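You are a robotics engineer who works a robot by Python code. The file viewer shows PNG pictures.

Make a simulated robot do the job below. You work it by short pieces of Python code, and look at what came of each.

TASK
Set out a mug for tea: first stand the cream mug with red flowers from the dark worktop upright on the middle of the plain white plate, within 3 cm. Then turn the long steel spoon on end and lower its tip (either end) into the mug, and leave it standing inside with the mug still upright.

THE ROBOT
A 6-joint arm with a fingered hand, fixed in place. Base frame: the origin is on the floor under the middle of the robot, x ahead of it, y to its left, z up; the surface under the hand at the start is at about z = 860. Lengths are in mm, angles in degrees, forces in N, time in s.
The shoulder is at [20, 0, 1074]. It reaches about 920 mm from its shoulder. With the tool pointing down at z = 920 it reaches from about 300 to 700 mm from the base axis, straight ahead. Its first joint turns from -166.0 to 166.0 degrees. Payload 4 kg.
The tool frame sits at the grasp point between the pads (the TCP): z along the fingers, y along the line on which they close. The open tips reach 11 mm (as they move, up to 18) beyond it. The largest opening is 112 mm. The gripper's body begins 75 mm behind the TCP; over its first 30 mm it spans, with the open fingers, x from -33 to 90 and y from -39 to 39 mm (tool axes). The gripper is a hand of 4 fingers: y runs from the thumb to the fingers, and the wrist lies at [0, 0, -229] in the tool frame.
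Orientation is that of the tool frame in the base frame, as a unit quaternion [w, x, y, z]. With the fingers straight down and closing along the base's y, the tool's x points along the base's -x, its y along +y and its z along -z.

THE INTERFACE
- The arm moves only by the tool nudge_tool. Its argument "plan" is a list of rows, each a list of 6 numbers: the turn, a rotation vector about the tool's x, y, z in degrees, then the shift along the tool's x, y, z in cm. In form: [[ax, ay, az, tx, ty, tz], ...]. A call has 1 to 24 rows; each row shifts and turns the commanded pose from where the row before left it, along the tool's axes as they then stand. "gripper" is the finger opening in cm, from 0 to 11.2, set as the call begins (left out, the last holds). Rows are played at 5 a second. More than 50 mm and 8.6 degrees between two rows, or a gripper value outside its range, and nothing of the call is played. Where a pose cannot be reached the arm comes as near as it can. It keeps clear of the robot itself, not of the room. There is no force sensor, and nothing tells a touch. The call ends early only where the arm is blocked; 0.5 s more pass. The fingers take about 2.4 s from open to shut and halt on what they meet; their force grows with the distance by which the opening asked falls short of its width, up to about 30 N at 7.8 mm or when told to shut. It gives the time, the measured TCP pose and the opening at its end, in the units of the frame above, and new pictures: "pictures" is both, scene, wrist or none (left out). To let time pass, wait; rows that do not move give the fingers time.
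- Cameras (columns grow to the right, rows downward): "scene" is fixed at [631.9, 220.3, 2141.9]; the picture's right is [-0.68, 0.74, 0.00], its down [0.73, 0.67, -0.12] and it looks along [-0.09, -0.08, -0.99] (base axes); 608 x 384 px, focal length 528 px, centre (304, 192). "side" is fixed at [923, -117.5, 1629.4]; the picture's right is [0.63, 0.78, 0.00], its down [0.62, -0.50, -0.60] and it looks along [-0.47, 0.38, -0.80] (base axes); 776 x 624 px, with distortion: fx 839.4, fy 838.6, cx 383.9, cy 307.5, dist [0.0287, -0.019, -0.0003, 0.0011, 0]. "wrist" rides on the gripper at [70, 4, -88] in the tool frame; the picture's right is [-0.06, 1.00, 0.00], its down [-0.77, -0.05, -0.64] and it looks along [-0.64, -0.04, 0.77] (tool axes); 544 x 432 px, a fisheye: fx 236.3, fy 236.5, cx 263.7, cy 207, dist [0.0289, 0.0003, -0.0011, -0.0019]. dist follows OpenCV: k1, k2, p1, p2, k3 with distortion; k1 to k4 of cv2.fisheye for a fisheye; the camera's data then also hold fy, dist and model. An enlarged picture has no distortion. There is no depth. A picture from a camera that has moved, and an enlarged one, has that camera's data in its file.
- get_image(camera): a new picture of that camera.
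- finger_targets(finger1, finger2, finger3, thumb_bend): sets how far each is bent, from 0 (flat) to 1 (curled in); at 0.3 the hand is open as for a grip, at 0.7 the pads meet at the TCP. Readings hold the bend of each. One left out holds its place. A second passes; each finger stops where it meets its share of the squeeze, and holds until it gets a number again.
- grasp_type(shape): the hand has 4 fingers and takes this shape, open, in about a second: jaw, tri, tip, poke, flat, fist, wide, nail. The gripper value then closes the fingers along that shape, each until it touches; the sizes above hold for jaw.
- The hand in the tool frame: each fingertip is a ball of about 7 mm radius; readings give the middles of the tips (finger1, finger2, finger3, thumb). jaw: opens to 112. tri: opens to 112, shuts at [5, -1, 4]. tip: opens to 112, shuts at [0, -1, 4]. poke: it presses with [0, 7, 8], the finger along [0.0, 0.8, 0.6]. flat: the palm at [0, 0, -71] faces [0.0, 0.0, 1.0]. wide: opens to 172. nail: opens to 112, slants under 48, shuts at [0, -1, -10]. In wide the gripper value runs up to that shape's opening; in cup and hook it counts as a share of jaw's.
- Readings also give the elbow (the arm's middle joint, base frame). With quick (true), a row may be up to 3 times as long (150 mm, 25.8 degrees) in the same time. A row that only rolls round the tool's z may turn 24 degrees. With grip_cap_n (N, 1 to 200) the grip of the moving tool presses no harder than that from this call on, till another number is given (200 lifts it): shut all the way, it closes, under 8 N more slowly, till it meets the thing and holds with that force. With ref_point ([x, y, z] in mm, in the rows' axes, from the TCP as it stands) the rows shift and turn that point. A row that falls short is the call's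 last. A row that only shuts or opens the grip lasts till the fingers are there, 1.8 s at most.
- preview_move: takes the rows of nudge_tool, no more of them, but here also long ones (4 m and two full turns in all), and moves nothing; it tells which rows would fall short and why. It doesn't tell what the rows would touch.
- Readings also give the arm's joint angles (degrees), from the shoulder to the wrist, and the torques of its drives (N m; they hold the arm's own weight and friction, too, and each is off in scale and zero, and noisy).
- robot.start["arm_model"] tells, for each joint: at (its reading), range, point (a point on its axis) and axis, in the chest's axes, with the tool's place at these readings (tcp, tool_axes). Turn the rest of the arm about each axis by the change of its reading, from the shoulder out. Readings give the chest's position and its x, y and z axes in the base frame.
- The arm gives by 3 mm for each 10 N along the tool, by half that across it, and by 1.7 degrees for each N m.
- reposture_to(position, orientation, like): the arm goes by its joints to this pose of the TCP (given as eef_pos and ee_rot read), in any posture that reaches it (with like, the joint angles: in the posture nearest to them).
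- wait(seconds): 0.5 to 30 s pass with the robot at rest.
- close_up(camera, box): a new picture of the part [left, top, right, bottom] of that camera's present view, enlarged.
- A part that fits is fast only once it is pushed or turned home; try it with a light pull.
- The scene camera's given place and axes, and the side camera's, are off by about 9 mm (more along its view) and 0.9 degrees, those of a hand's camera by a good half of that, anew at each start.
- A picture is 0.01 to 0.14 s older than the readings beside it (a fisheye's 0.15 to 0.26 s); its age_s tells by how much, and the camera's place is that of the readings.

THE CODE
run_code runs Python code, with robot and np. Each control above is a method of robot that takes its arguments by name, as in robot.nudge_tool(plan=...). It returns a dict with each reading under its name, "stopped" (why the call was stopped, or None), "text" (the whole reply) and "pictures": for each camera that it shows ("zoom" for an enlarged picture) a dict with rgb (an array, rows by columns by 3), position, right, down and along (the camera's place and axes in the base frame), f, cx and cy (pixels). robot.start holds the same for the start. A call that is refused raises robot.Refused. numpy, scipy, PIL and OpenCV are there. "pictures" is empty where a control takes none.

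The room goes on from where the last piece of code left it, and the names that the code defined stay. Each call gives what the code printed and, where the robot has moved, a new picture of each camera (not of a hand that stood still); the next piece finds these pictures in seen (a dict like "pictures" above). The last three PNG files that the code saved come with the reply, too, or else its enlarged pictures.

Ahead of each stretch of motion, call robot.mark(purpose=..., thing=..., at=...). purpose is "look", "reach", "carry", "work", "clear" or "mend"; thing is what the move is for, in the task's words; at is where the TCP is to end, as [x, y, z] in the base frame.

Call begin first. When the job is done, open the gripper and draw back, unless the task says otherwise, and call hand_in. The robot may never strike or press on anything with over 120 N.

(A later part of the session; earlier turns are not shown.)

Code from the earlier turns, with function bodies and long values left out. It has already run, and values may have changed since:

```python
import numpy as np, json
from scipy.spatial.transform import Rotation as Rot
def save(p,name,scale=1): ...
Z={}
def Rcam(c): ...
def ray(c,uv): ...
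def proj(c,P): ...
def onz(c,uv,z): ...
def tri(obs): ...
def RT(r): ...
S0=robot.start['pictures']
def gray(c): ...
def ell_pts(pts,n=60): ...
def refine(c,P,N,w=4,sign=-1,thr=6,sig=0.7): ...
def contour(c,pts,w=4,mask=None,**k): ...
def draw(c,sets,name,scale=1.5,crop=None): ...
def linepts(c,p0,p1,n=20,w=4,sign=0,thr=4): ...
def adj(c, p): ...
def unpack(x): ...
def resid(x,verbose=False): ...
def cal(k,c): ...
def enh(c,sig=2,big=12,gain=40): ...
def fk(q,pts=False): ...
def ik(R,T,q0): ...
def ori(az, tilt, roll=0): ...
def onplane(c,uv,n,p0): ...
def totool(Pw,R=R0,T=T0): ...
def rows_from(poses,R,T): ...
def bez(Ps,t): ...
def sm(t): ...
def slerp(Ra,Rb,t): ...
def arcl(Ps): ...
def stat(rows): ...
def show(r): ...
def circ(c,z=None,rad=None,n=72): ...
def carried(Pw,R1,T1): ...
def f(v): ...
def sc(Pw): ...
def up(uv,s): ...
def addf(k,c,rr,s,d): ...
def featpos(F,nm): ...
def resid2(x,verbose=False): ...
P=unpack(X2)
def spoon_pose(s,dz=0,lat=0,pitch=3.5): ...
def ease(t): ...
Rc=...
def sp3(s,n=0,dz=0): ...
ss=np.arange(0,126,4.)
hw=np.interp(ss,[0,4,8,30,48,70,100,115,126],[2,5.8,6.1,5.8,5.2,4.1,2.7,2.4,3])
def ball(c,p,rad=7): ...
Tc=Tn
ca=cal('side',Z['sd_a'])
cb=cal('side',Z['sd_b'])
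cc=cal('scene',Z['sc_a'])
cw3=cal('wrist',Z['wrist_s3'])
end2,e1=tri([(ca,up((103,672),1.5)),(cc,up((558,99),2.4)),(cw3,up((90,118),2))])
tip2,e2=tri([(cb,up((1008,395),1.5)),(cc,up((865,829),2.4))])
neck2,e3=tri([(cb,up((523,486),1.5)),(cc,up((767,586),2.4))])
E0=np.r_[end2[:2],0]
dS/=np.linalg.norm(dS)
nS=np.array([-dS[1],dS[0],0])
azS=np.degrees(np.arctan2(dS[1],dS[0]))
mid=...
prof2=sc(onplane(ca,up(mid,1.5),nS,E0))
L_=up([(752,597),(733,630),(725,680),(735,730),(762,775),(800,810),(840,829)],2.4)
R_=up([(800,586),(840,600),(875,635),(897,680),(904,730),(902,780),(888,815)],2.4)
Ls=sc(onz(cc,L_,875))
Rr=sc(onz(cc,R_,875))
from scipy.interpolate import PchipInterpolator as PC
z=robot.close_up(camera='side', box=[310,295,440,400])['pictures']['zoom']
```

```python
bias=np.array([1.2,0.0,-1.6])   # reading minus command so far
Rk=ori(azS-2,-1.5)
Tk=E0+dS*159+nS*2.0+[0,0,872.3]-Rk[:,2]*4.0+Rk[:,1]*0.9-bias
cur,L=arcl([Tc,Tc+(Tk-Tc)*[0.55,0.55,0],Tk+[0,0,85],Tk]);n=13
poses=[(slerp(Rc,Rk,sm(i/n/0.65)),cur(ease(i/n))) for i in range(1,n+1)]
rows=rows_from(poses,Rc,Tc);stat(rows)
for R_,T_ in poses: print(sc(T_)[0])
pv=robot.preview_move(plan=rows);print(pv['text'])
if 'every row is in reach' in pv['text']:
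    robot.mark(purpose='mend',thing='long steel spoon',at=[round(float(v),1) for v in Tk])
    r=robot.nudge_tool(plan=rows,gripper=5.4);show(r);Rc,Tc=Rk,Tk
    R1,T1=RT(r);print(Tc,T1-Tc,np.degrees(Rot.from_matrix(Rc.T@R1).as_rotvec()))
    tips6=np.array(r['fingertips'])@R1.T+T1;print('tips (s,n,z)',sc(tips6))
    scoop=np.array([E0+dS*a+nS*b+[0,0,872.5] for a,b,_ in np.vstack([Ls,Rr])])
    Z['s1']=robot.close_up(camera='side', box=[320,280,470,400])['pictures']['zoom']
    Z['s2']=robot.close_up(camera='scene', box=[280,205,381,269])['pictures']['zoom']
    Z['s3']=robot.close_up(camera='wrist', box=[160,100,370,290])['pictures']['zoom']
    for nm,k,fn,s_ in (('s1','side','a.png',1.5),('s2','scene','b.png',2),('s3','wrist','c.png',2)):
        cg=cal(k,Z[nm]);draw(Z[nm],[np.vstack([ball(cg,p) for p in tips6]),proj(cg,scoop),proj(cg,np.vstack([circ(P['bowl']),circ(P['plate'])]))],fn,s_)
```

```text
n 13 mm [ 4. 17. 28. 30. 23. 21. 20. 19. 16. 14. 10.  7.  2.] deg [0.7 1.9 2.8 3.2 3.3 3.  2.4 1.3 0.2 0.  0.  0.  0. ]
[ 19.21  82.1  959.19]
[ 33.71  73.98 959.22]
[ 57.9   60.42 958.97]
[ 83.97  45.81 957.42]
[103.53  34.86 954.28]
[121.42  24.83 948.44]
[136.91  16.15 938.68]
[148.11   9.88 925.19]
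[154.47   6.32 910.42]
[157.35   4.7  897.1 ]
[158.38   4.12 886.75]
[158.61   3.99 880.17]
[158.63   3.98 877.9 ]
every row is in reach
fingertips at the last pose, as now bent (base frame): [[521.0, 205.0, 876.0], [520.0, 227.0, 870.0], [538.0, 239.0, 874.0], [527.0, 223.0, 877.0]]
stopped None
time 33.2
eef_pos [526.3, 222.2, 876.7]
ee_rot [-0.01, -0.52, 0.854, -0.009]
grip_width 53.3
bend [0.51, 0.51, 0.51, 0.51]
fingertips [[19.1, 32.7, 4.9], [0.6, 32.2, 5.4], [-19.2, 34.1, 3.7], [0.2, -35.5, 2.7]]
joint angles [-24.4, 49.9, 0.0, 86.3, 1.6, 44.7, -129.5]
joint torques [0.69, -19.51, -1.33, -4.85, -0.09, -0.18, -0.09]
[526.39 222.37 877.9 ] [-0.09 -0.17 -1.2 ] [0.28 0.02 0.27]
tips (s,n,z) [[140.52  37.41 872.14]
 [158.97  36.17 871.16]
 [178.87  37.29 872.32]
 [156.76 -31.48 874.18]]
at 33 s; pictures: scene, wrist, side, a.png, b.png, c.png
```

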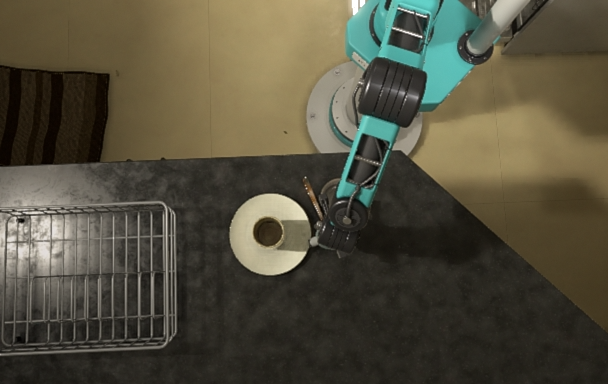

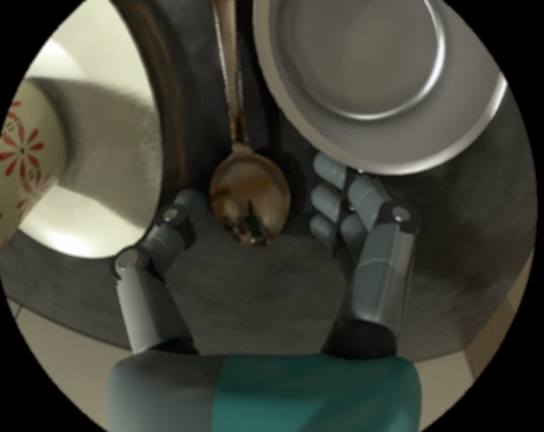

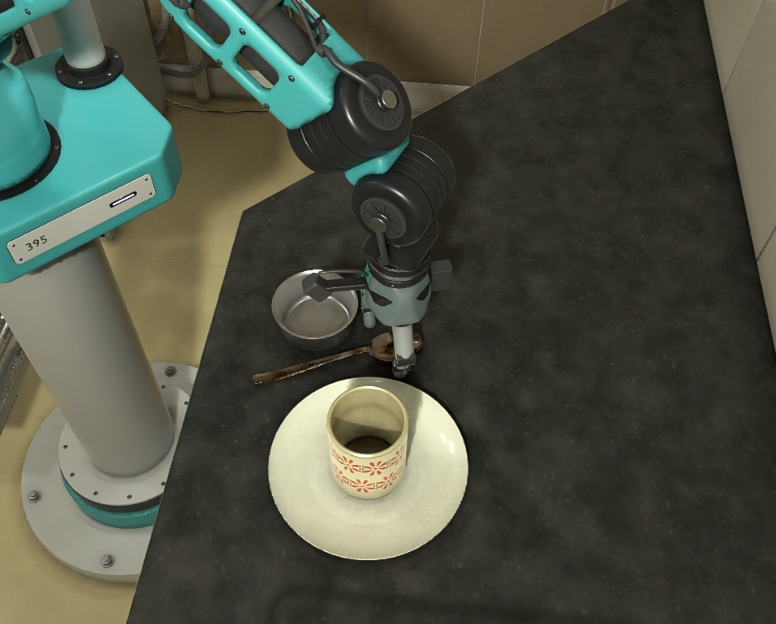

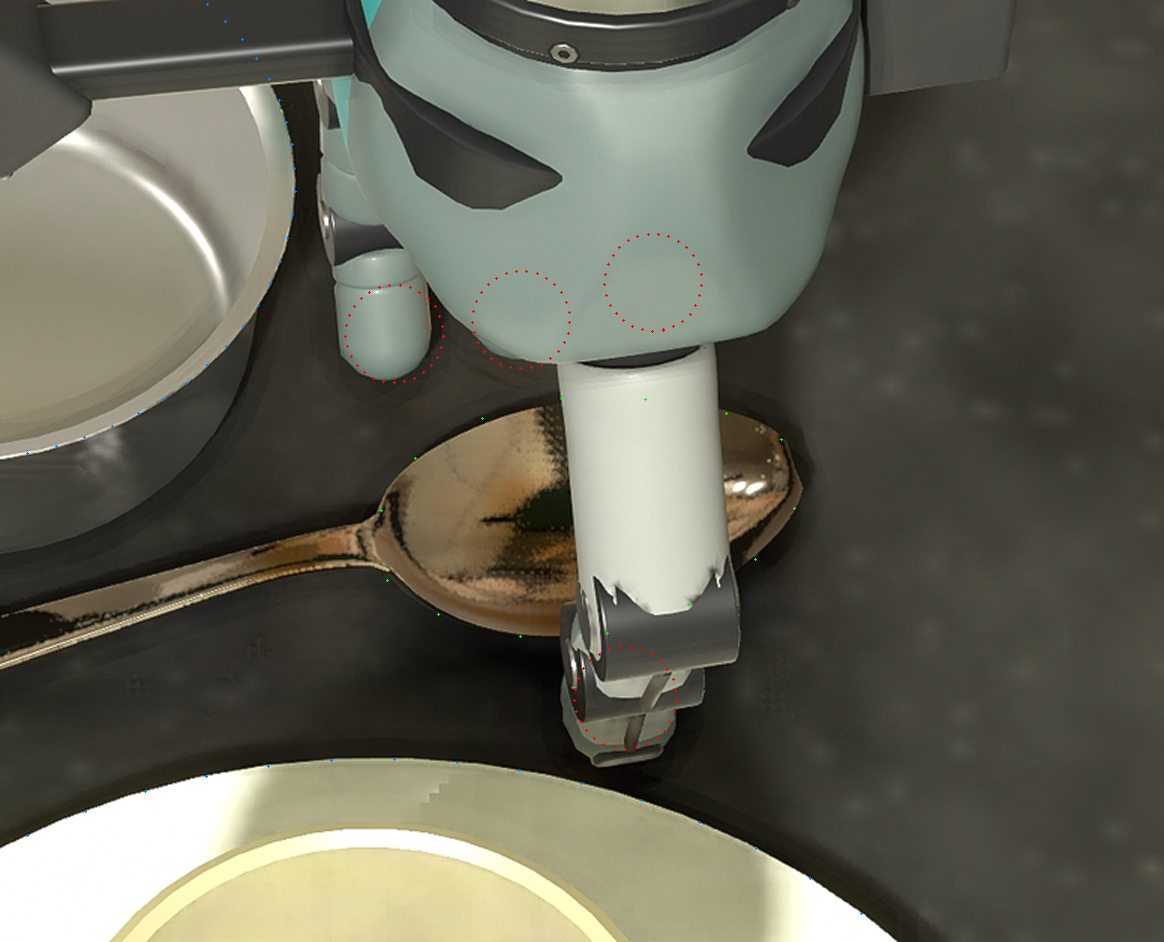

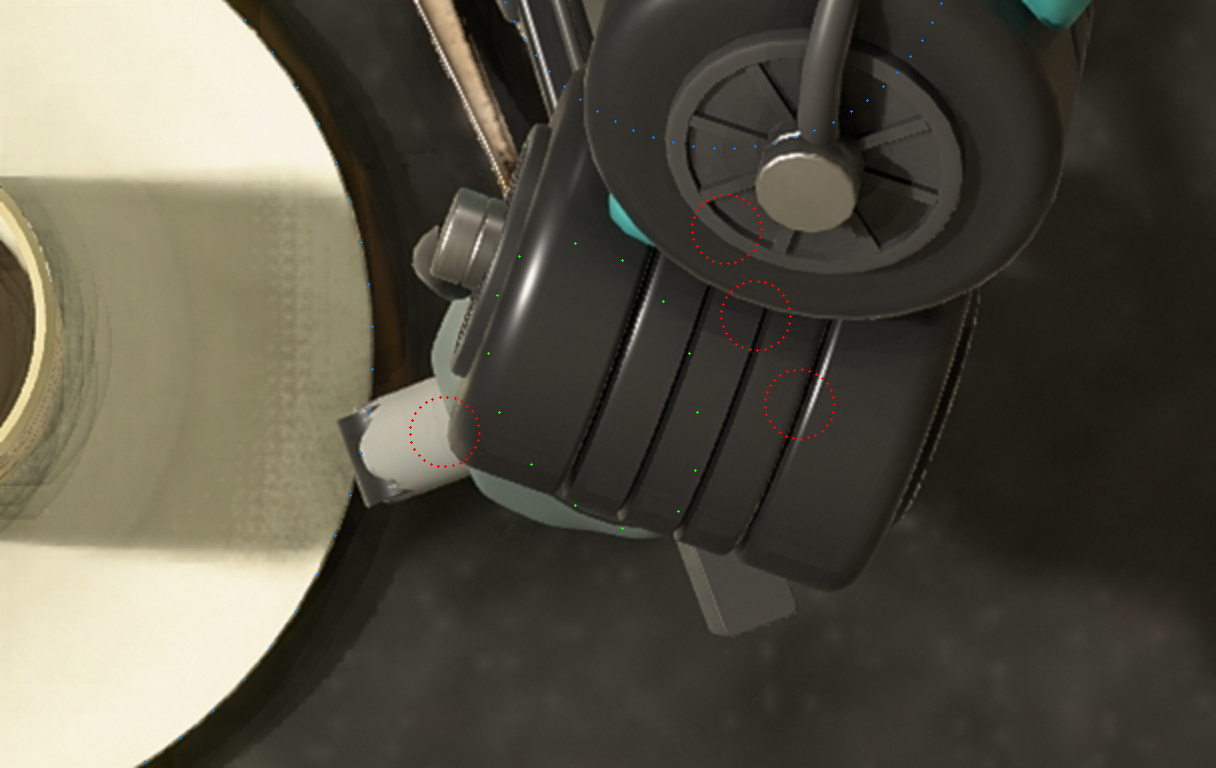

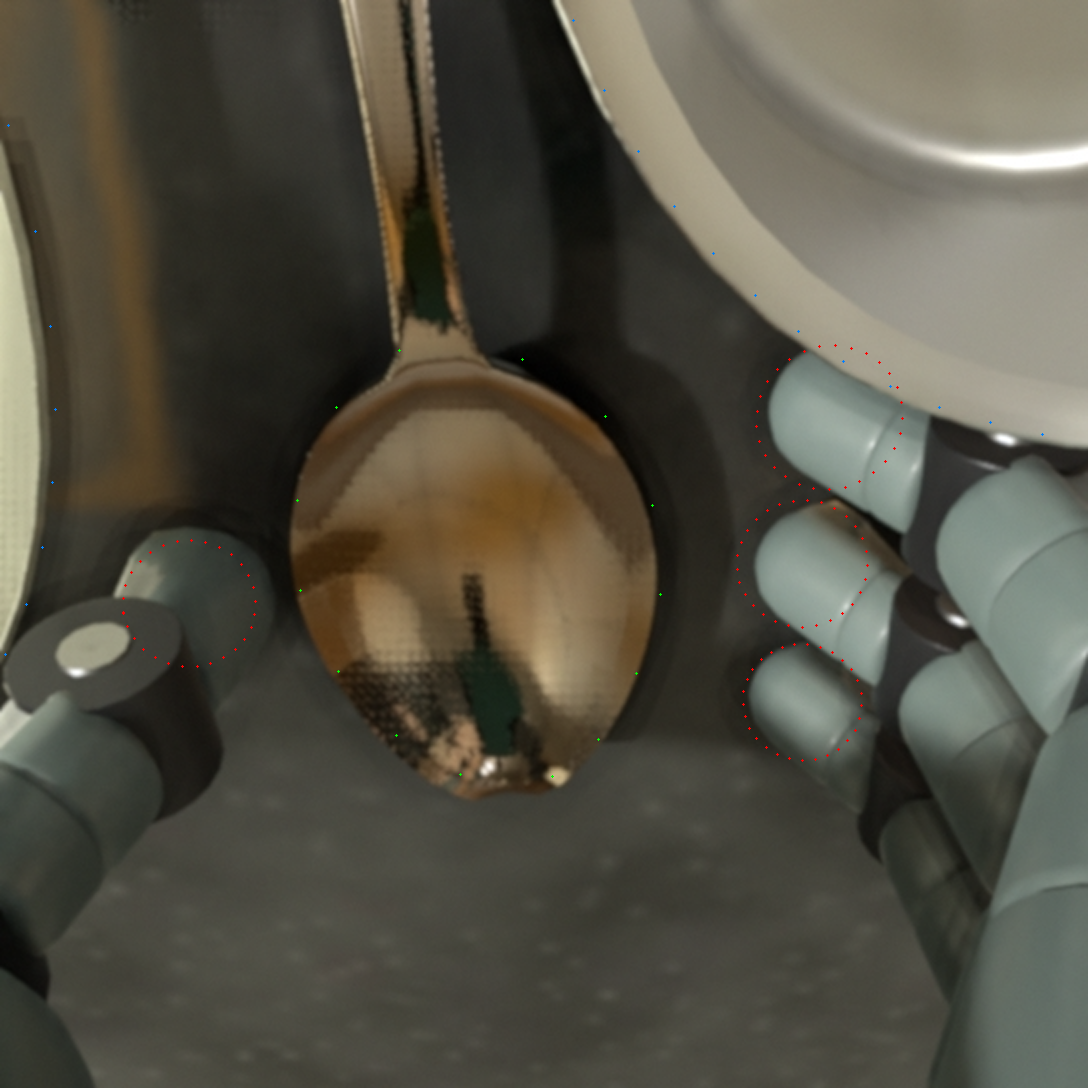

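```python
Tn=Tc-nS*3.0
rows=rows_from([(Rc,Tn)]*5,Rc,Tc)
robot.mark(purpose='mend',thing='long steel spoon',at=[round(float(v),1) for v in Tn])
r=robot.nudge_tool(plan=rows,gripper=0,grip_cap_n=8);show(r);Tc=Tn
R1,T1=RT(r);print(Tc,T1-Tc);r_k=r
tips6=np.array(r['fingertips'])@R1.T+T1;print('tips (s,n,z)',sc(tips6))
Z['s1']=robot.close_up(camera='side', box=[240,260,470,420])['pictures']['zoom']
Z['s3']=robot.close_up(camera='wrist', box=[160,100,370,290])['pictures']['zoom']
for nm,k,fn,s_ in (('s1','side','a.png',1.5),('s3','wrist','c.png',2)):
    cg=cal(k,Z[nm]);draw(Z[nm],[np.vstack([ball(cg,p) for p in tips6]),proj(cg,scoop),proj(cg,np.vstack([circ(P['bowl']),circ(P['plate'])]))],fn,s_)
```

```text
stopped None
time 34.6
eef_pos [528.5, 219.9, 876.3]
ee_rot [-0.01, -0.52, 0.854, -0.009]
grip_width 32.7
bend [0.61, 0.58, 0.61, 0.56]
fingertips [[18.7, 17.6, 5.7], [0.0, 24.5, 4.3], [-18.7, 20.4, 5.0], [-0.4, -28.5, 4.2]]
joint angles [-24.1, 50.0, 0.0, 85.8, 1.6, 45.2, -129.9]
joint torques [0.98, -19.53, -1.32, -4.46, -0.05, -0.22, -0.12]
[529.11 221.1  877.9 ] [-0.61 -1.2  -1.6 ]
tips (s,n,z) [[139.15  19.33 871.01]
 [158.14  25.49 871.88]
 [176.64  20.65 870.71]
 [156.45 -27.48 872.23]]
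at 35 s; pictures: scene, wrist, side, a.png, c.png
```

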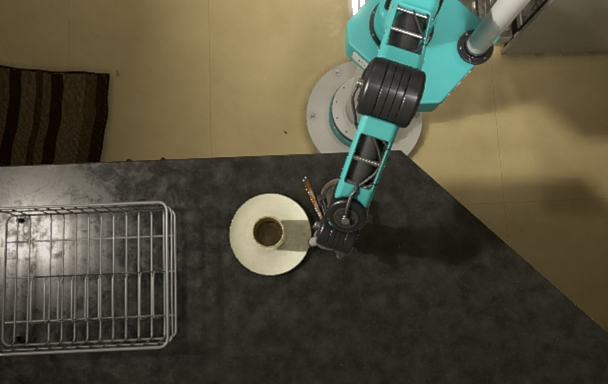

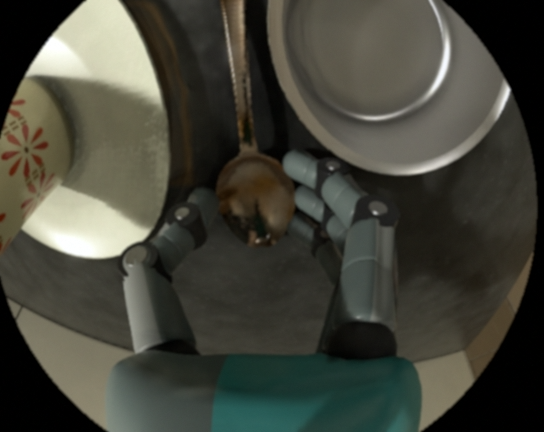

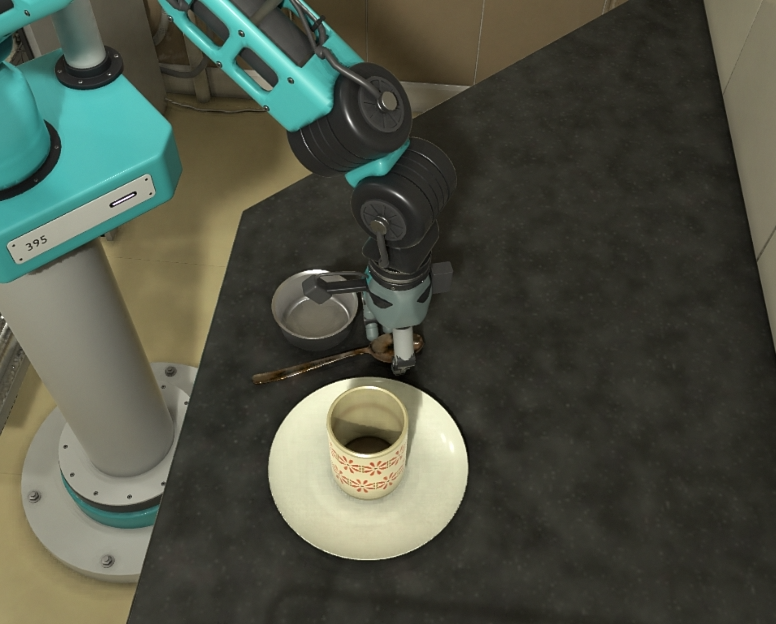

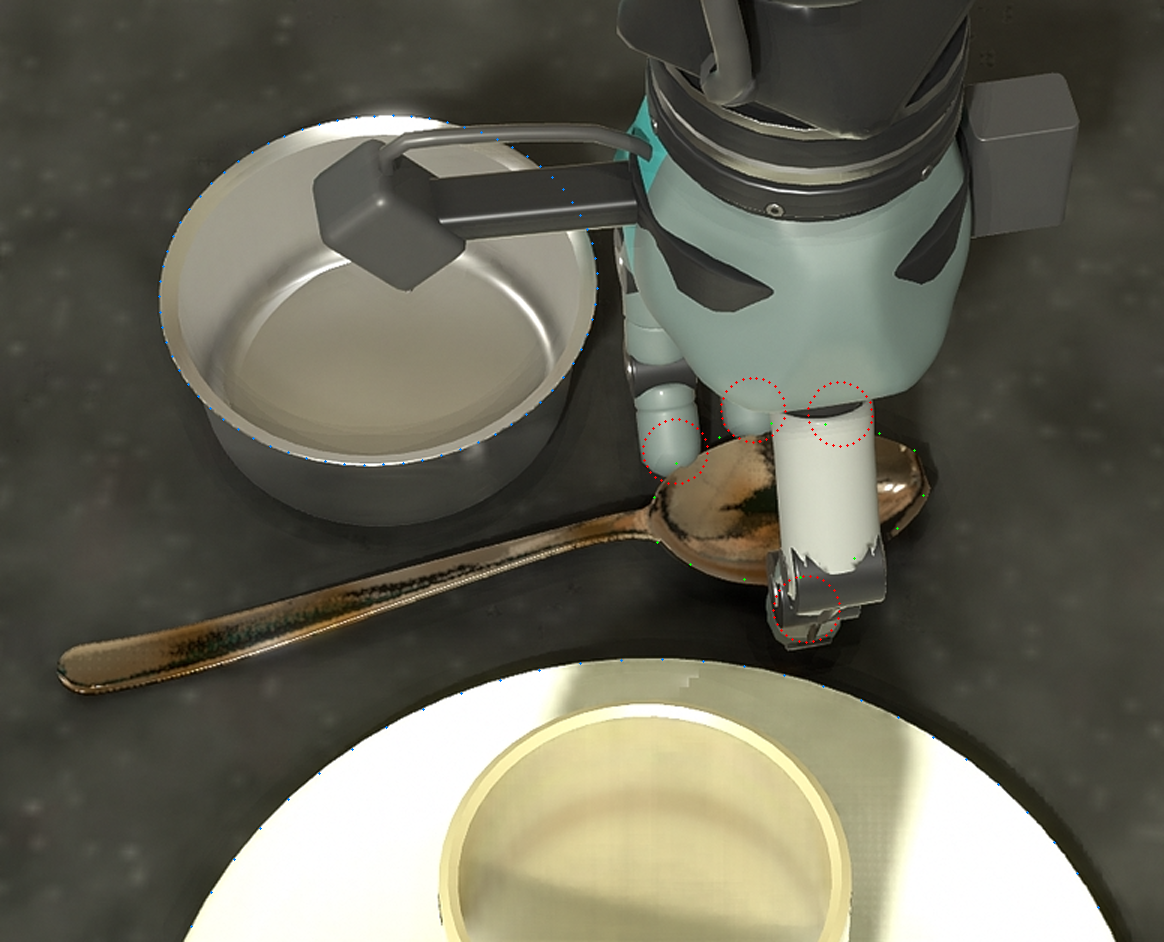

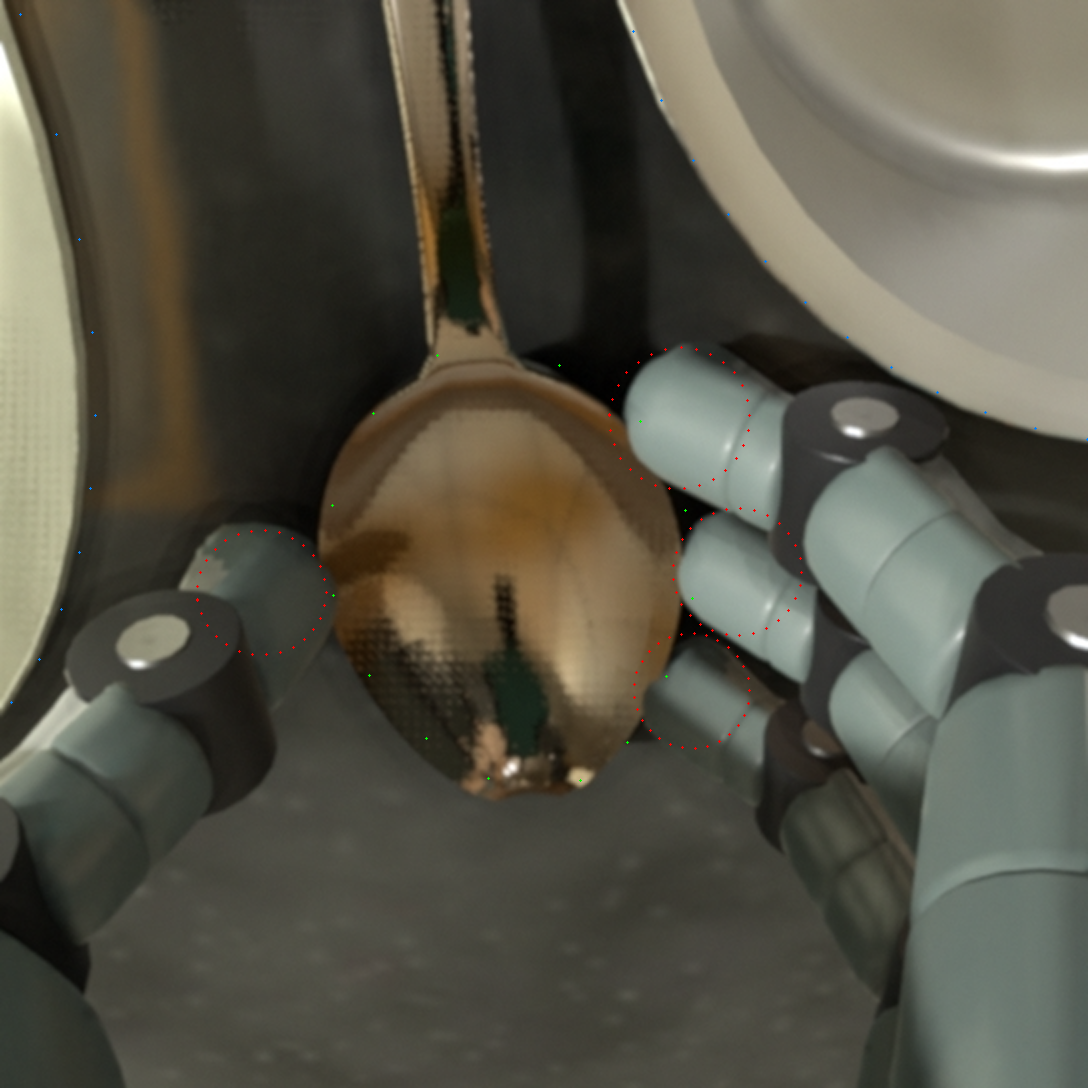

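```python
Tn=Tc+dS*95+[0,0,0.5]
n=8;poses=[(Rc,Tc+(Tn-Tc)*sm(i/n)) for i in range(1,n+1)]
rows=rows_from(poses,Rc,Tc);stat(rows)
pv=robot.preview_move(plan=rows);print(pv['text'])
if 'every row is in reach' in pv['text']:
    robot.mark(purpose='mend',thing='long steel spoon',at=[round(float(v),1) for v in Tn])
    r=robot.nudge_tool(plan=rows);show(r);Tc=Tn
    R1,T1=RT(r);print(Tc,T1-Tc);r_k2=r
    Z['s1']=robot.close_up(camera='side', box=[310,255,510,400])['pictures']['zoom']
    Z['s2']=robot.close_up(camera='scene', box=[275,195,395,290])['pictures']['zoom']
    Z['s3']=robot.close_up(camera='wrist', box=[130,0,400,270])['pictures']['zoom']
    save(Z['s1'],'a.png',1.5);save(Z['s2'],'b.png',2);save(Z['s3'],'c.png',2)
```

```text
n 8 mm [ 4. 11. 15. 17. 17. 15. 11.  4.] deg [0. 0. 0. 0. 0. 0. 0. 0.]
every row is in reach
fingertips at the last pose, as now bent (base frame): [[546.0, 299.0, 873.0], [549.0, 318.0, 872.0], [561.0, 333.0, 872.0], [596.0, 295.0, 874.0]]
stopped None
time 36.5
eef_pos [570.9, 308.0, 876.7]
ee_rot [-0.01, -0.52, 0.854, -0.009]
grip_width 31.4
bend [0.62, 0.58, 0.6, 0.57]
fingertips [[18.7, 17.6, 5.7], [0.0, 24.5, 4.3], [-18.8, 19.4, 4.0], [0.1, -26.3, 3.6]]
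joint angles [-29.8, 61.2, 0.0, 59.9, 2.1, 60.1, -124.8]
joint torques [0.9, -22.95, -1.29, -5.22, -0.1, -0.15, -0.07]
[569.34 307.16 878.4 ] [ 1.56  0.84 -1.7 ]
at 37 s; pictures: scene, wrist, side, a.png, b.png, c.png
```

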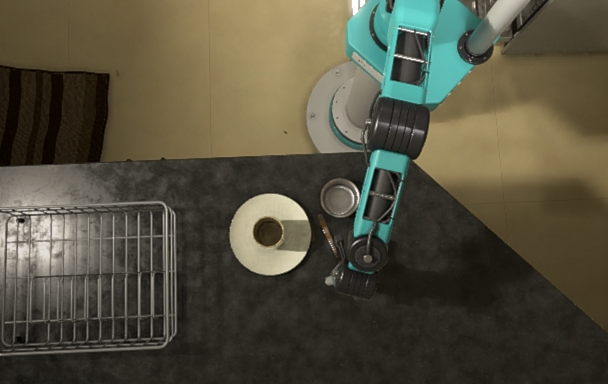

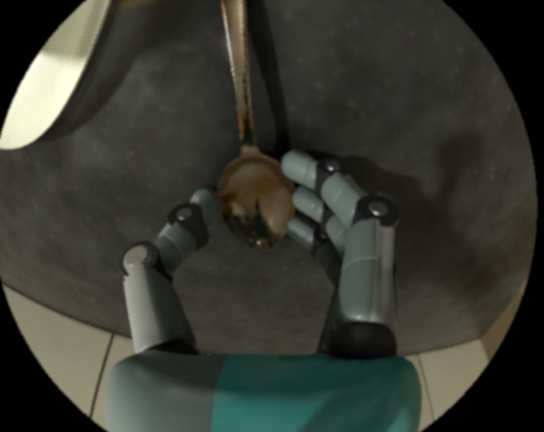

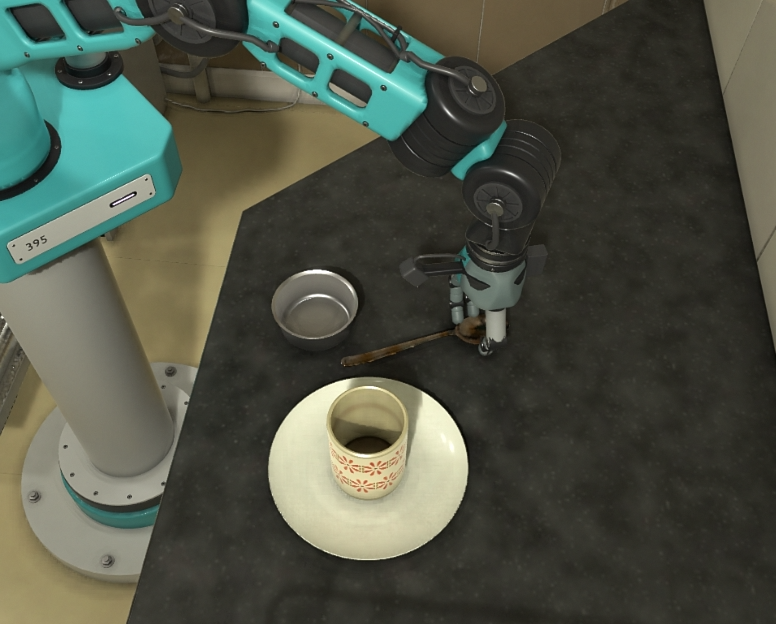

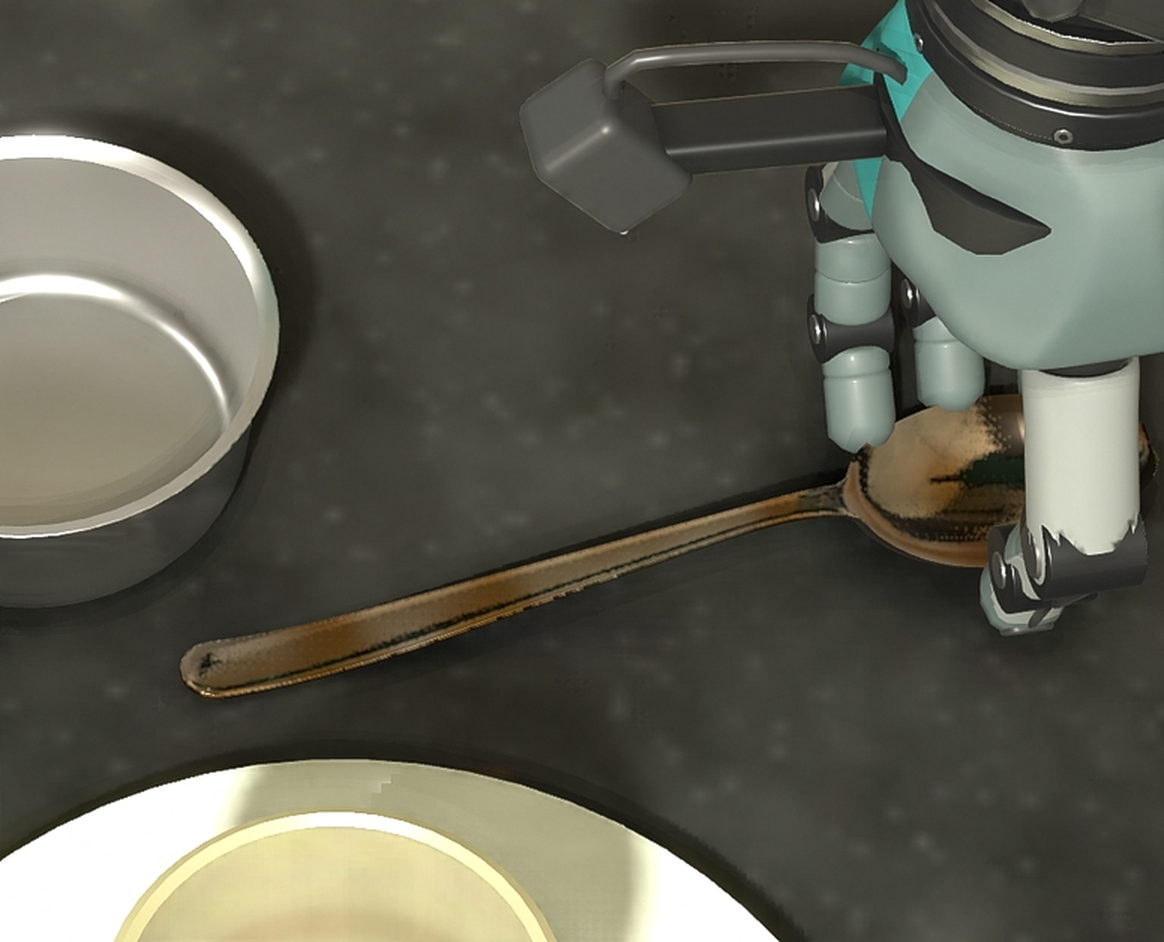

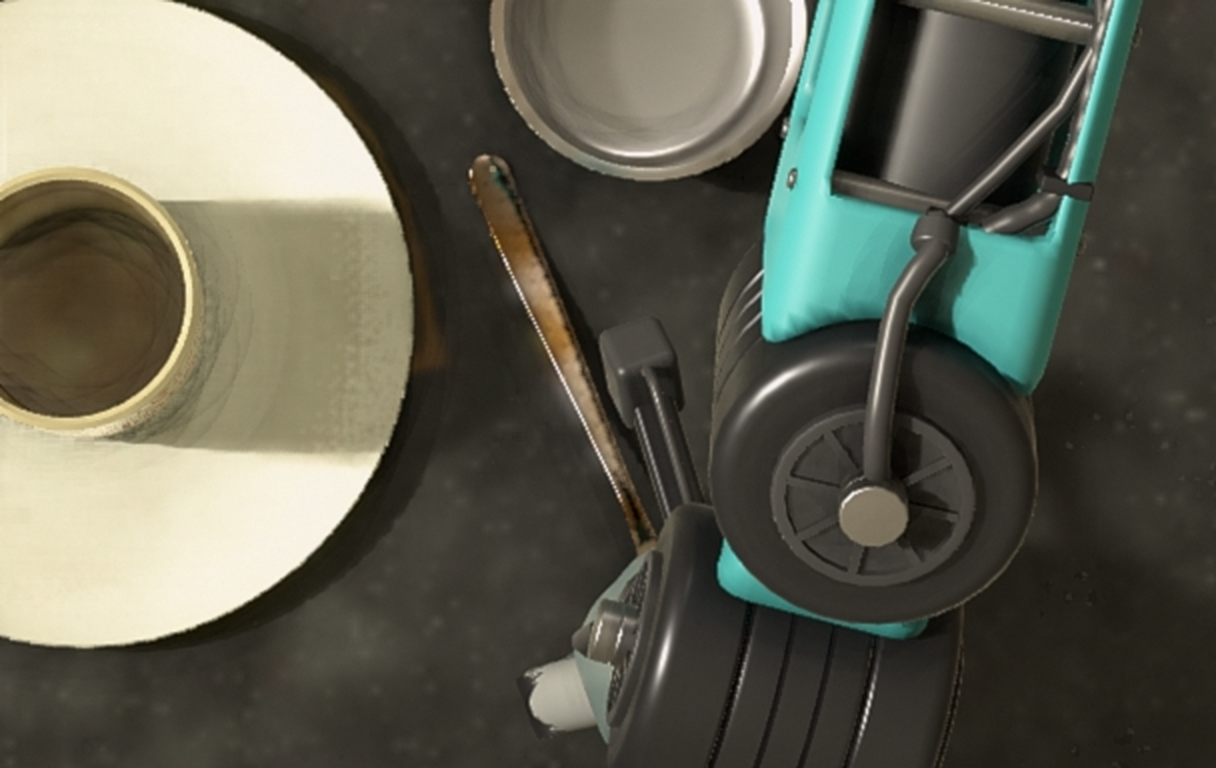

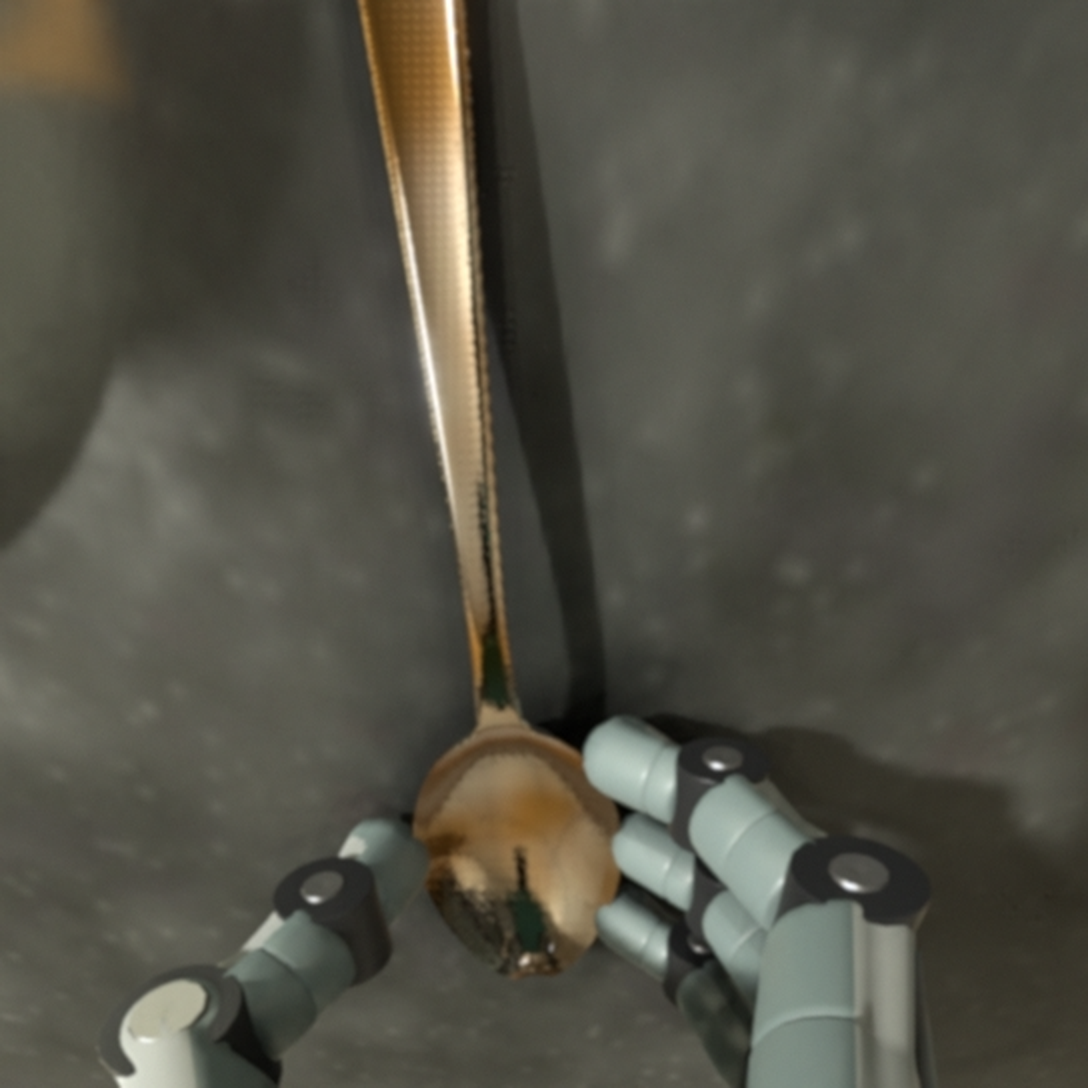

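```python
ca=cal('side',Z['s1']);cc=cal('scene',Z['s2']);cw3=cal('wrist',Z['s3'])
end3,e1=tri([(ca,up((180,670),1.5)),(cc,up((482,155),2))]);print(end3,e1,sc(end3))
neck3,e3=tri([(ca,up((847,498),1.5)),(cw3,up((501,724),2))]);print(neck3,e3,sc(neck3))
hz=lambda s: np.interp(s,prof2[:,0],prof2[:,2])
sm_=up([(491,180),(520,255),(556,340),(600,440),(635,520)],2)
q=sc(onz(cc,sm_,868));q=sc(onz(cc,sm_,hz(q[:,0]-95)));print('scene',q)
wm=up([(413,10),(436,200),(460,400),(486,600)],2)
q=sc(onz(cw3,wm,872));q=sc(onz(cw3,wm,hz(q[:,0]-95)));print('wrist',q)
sd_=up([(300,(627+682)/2),(400,(599+654)/2),(500,(571+621)/2),(600,(543+584)/2),(700,(516+547)/2),(800,(490+519)/2)],1.5)
print('side',sc(onplane(ca,sd_,nS,E0)))
print('profile',np.c_[prof2[:,0]+95,prof2[:,2]].T)
```

```text
[504.36 165.83 863.36] [0.0, 0.0] [[ 98.08   0.   863.36]]
[559.51 281.5  876.31] [0.9, 0.9] [[226.22  -0.98 876.31]]
scene [[106.09  -0.33 862.54]
 [130.59  -1.04 863.82]
 [158.59  -1.18 868.25]
 [191.29  -0.93 874.16]
 [217.11  -0.69 877.46]]
wrist [[153.38  -1.5  867.53]
 [166.64  -1.41 869.77]
 [184.    -1.31 872.85]
 [206.24  -0.87 877.03]]
side [[121.09  -0.   860.26]
 [140.46   0.   862.83]
 [159.85   0.   866.25]
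 [179.22   0.   870.35]
 [198.59   0.   874.28]
 [218.06   0.   876.52]]
profile [[101.95 112.79 125.01 137.36 149.72 162.12 174.51 186.91 199.31 211.71
  220.36]
 [862.75 862.23 863.   864.75 866.61 868.91 871.09 873.39 875.58 877.77
  877.29]]
at 37 s; pictures: none, as the robot has not moved
```

```python
bias=np.array([0.9,0.0,-1.6])
Rh=ori(azS,9.5)
Th=E0+dS*184.8+nS*(-1.1)+[0,0,872.9]-Rh[:,2]*4.6+Rh[:,1]*0.5-bias
cur,L=arcl([Tc,Tc+[0,0,6]-dS*15,Th+[0,0,12]+dS*8,Th]);n=8
poses=[(Rc,Tc)]+[(slerp(Rc,Rh,sm(i/n)),cur(sm(i/n))) for i in range(1,n+1)]
rows=rows_from(poses,Rc,Tc);rows[0]=[0]*6;stat(rows)
pv=robot.preview_move(plan=rows);print(pv['text'])
if 'every row is in reach' in pv['text']:
    robot.mark(purpose='mend',thing='long steel spoon',at=[round(float(v),1) for v in Th])
    r=robot.nudge_tool(plan=rows[:1],gripper=5.2);print(r['time'],r['grip_width'])
    r=robot.nudge_tool(plan=rows[1:]);show(r);Rc,Tc=Rh,Th
    R1,T1=RT(r);print(Tc,T1-Tc,np.degrees(Rot.from_matrix(Rc.T@R1).as_rotvec()))
    tips6=np.array(r['fingertips'])@R1.T+T1;print('tips (s,n,z)',sc(tips6))
    ctr=E0+(ss+97.8)[:,None]*dS-1.1*nS+np.c_[0*ss,0*ss,hz(ss)]
    outl2=np.vstack([ctr+hw[:,None]*nS,ctr-hw[:,None]*nS])
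    Z['s1']=robot.close_up(camera='side', box=[335,270,515,400])['pictures']['zoom']
    Z['s2']=robot.close_up(camera='scene', box=[285,205,405,295])['pictures']['zoom']
    Z['s3']=robot.close_up(camera='wrist', box=[150,80,380,310])['pictures']['zoom']
    for nm,k,fn,s_ in (('s1','side','a.png',1.5),('s2','scene','b.png',2),('s3','wrist','c.png',2)):
        cg=cal(k,Z[nm]);draw(Z[nm],[np.vstack([ball(cg,p) for p in tips6]),proj(cg,outl2),proj(cg,np.vstack([circ(P['bowl']),circ(P['plate'])]))],fn,s_)
```

```text
n 9 mm [ 0.  3.  8. 12. 13. 13. 12.  8.  3.] deg [0.  0.5 1.3 1.8 2.1 2.1 1.8 1.3 0.5]
every row is in reach
fingertips at the last pose, as now bent (base frame): [[518.0, 235.0, 870.0], [520.0, 255.0, 873.0], [532.0, 270.0, 877.0], [566.0, 233.0, 875.0]]
37.9 51.9
stopped None
time 40.0
eef_pos [541.2, 242.8, 878.2]
ee_rot [0.07, -0.536, 0.84, 0.044]
grip_width 51.8
bend [0.51, 0.52, 0.52, 0.52]
fingertips [[19.0, 32.8, 4.6], [-0.3, 32.1, 5.6], [-18.9, 32.4, 4.5], [-0.1, -34.2, 3.5]]
joint angles [-21.2, 49.0, 0.0, 88.7, -8.1, 35.2, -128.8]
joint torques [0.89, -19.95, -1.27, -3.99, -0.27, -0.27, -0.12]
[540.41 243.45 879.04] [ 0.79 -0.65 -0.84] [ 0.04  0.01 -0.14]
tips (s,n,z) [[165.35  31.97 870.49]
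 [184.55  31.32 872.69]
 [202.72  31.67 876.84]
 [184.16 -34.98 874.8 ]]
at 40 s; pictures: scene, wrist, side, a.png, b.png, c.png
```

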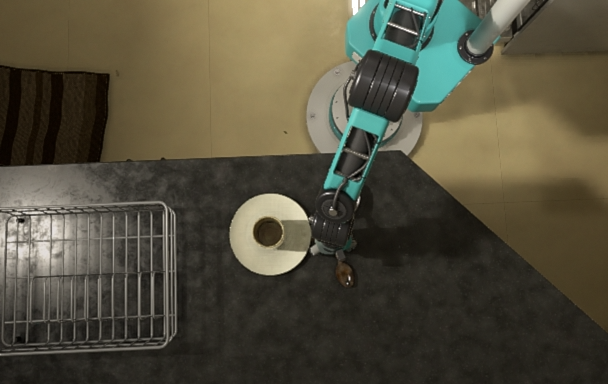

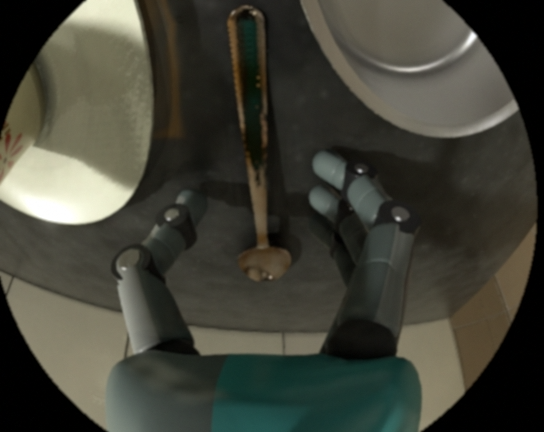

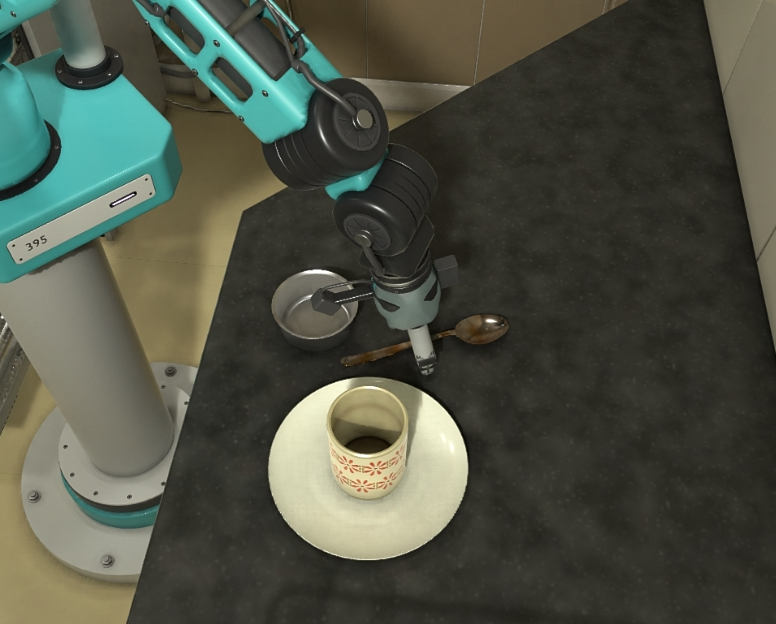

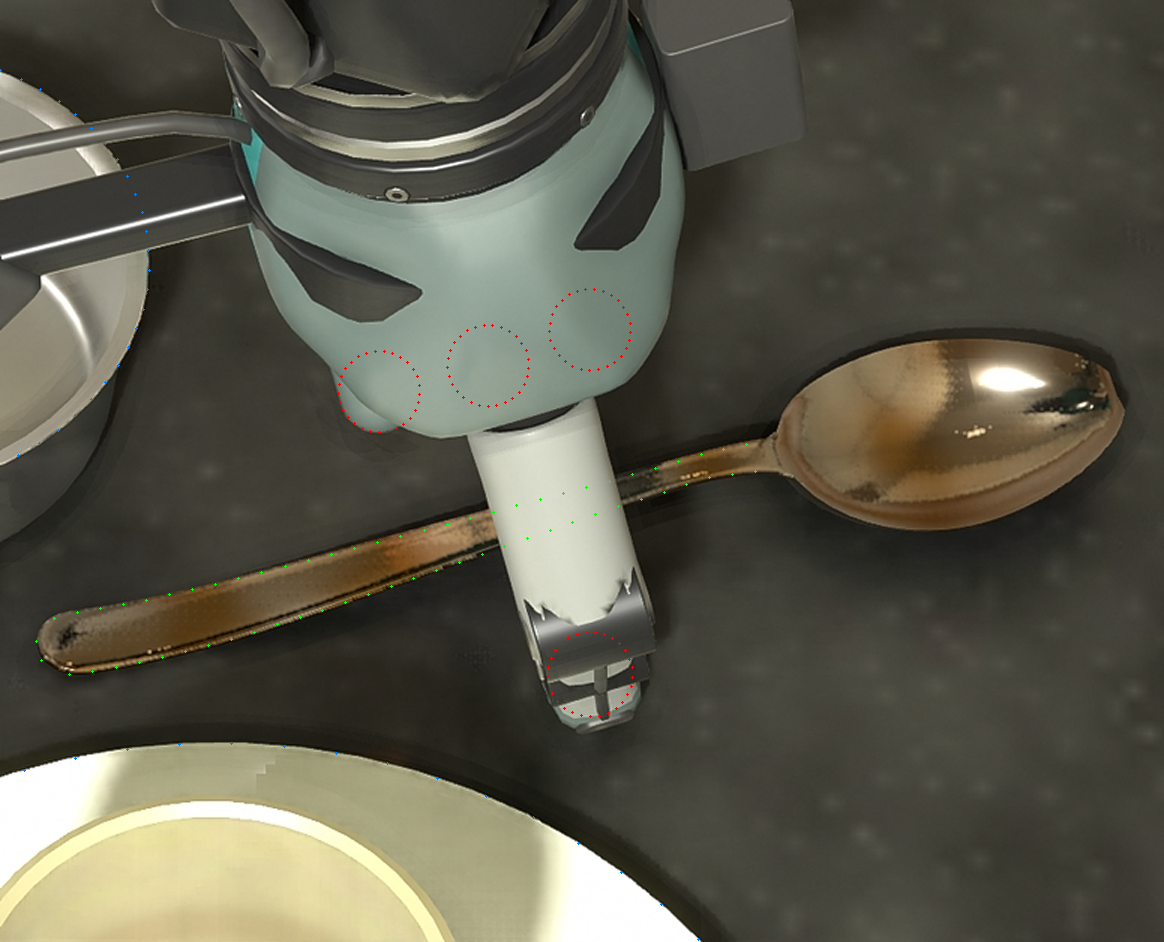

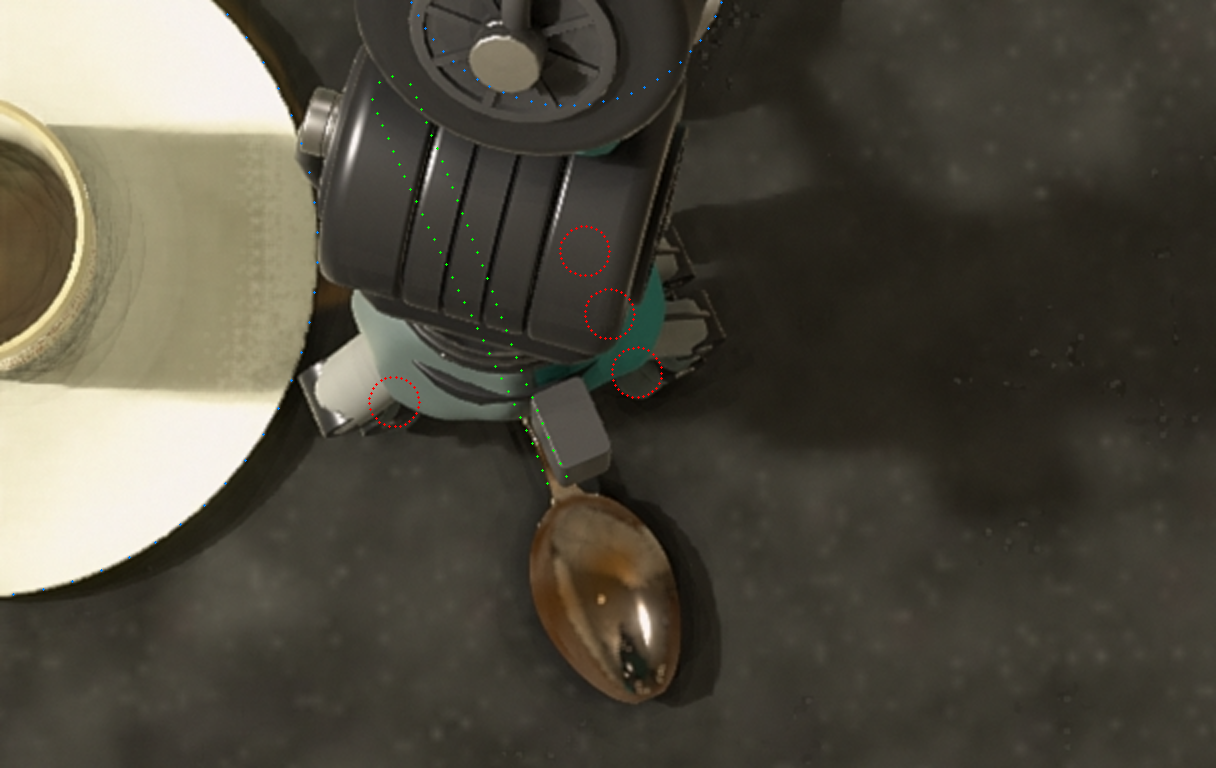

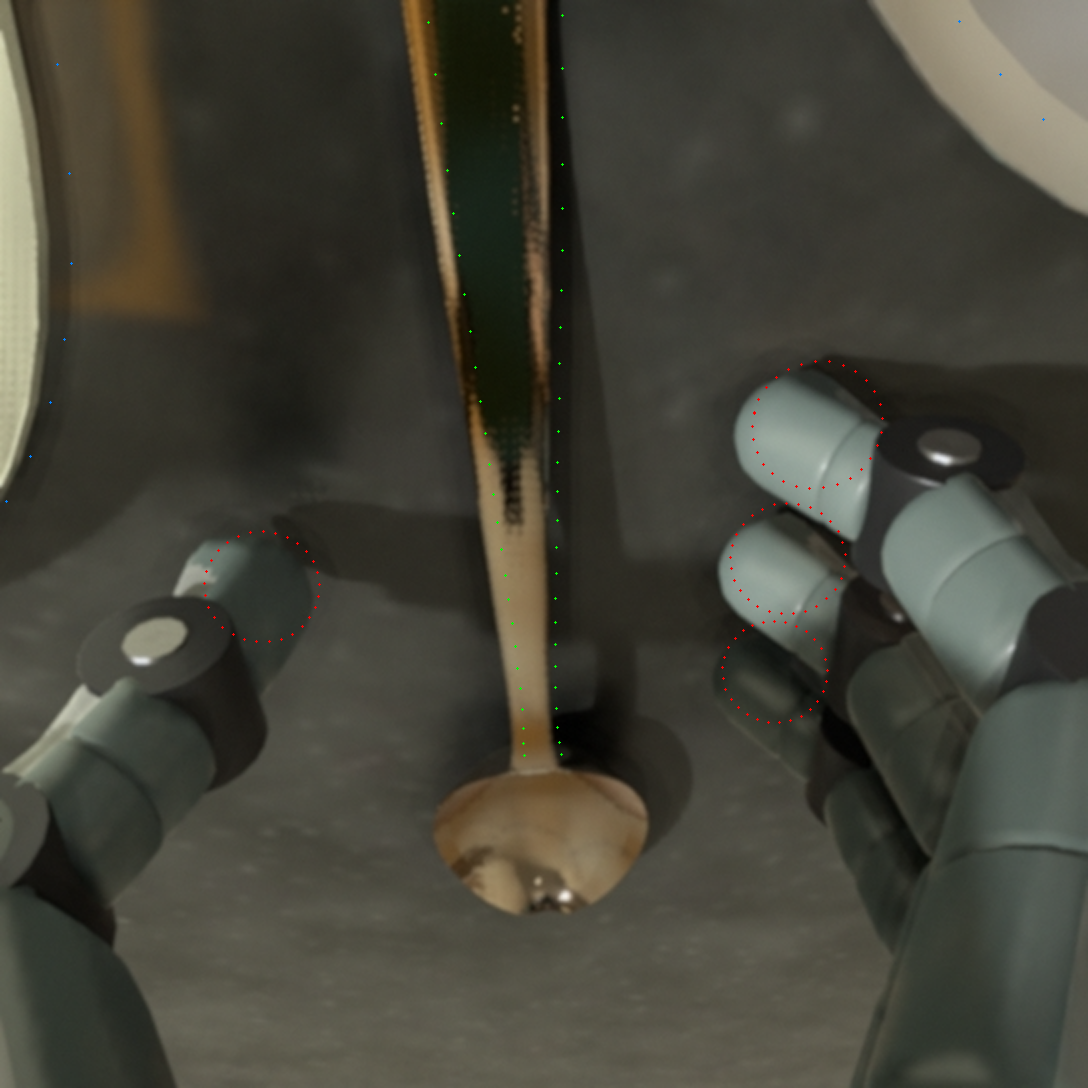

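```python
robot.mark(purpose='mend',thing='long steel spoon',at=[round(float(v),1) for v in Tc])
r=robot.nudge_tool(plan=[[0]*6]*2,gripper=0,grip_cap_n=8);show(r)
R1,T1=RT(r);r_h=r
tips6=np.array(r['fingertips'])@R1.T+T1;print('tips (s,n,z)',sc(tips6))
Z['s1']=robot.close_up(camera='side', box=[335,270,515,400])['pictures']['zoom']
Z['s2']=robot.close_up(camera='scene', box=[285,205,405,295])['pictures']['zoom']
Z['s3']=robot.close_up(camera='wrist', box=[190,120,340,290])['pictures']['zoom']
for nm,k,fn,s_ in (('s1','side','a.png',1.5),('s2','scene','b.png',2),('s3','wrist','c.png',2)):
    cg=cal(k,Z[nm]);draw(Z[nm],[np.vstack([ball(cg,p) for p in tips6]),proj(cg,outl2)],fn,s_)
```

```text
stopped None
time 42.6
eef_pos [542.2, 242.4, 879.0]
ee_rot [0.07, -0.536, 0.84, 0.044]
grip_width 0.9
bend [0.7, 0.7, 0.71, 0.69]
fingertips [[18.5, 7.0, 5.4], [-0.2, 4.4, 4.7], [-18.9, 4.3, 4.5], [0.1, -8.0, 2.2]]
joint angles [-21.2, 48.8, 0.0, 88.8, -8.0, 35.3, -128.8]
joint torques [0.77, -17.7, -1.32, -3.43, -0.25, -0.25, -0.15]
tips (s,n,z) [[166.1    5.1  870.62]
 [184.43   2.54 874.39]
 [202.84   2.49 877.67]
 [183.75  -9.86 876.82]]
at 43 s; pictures: scene, wrist, side, a.png, b.png, c.png
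```

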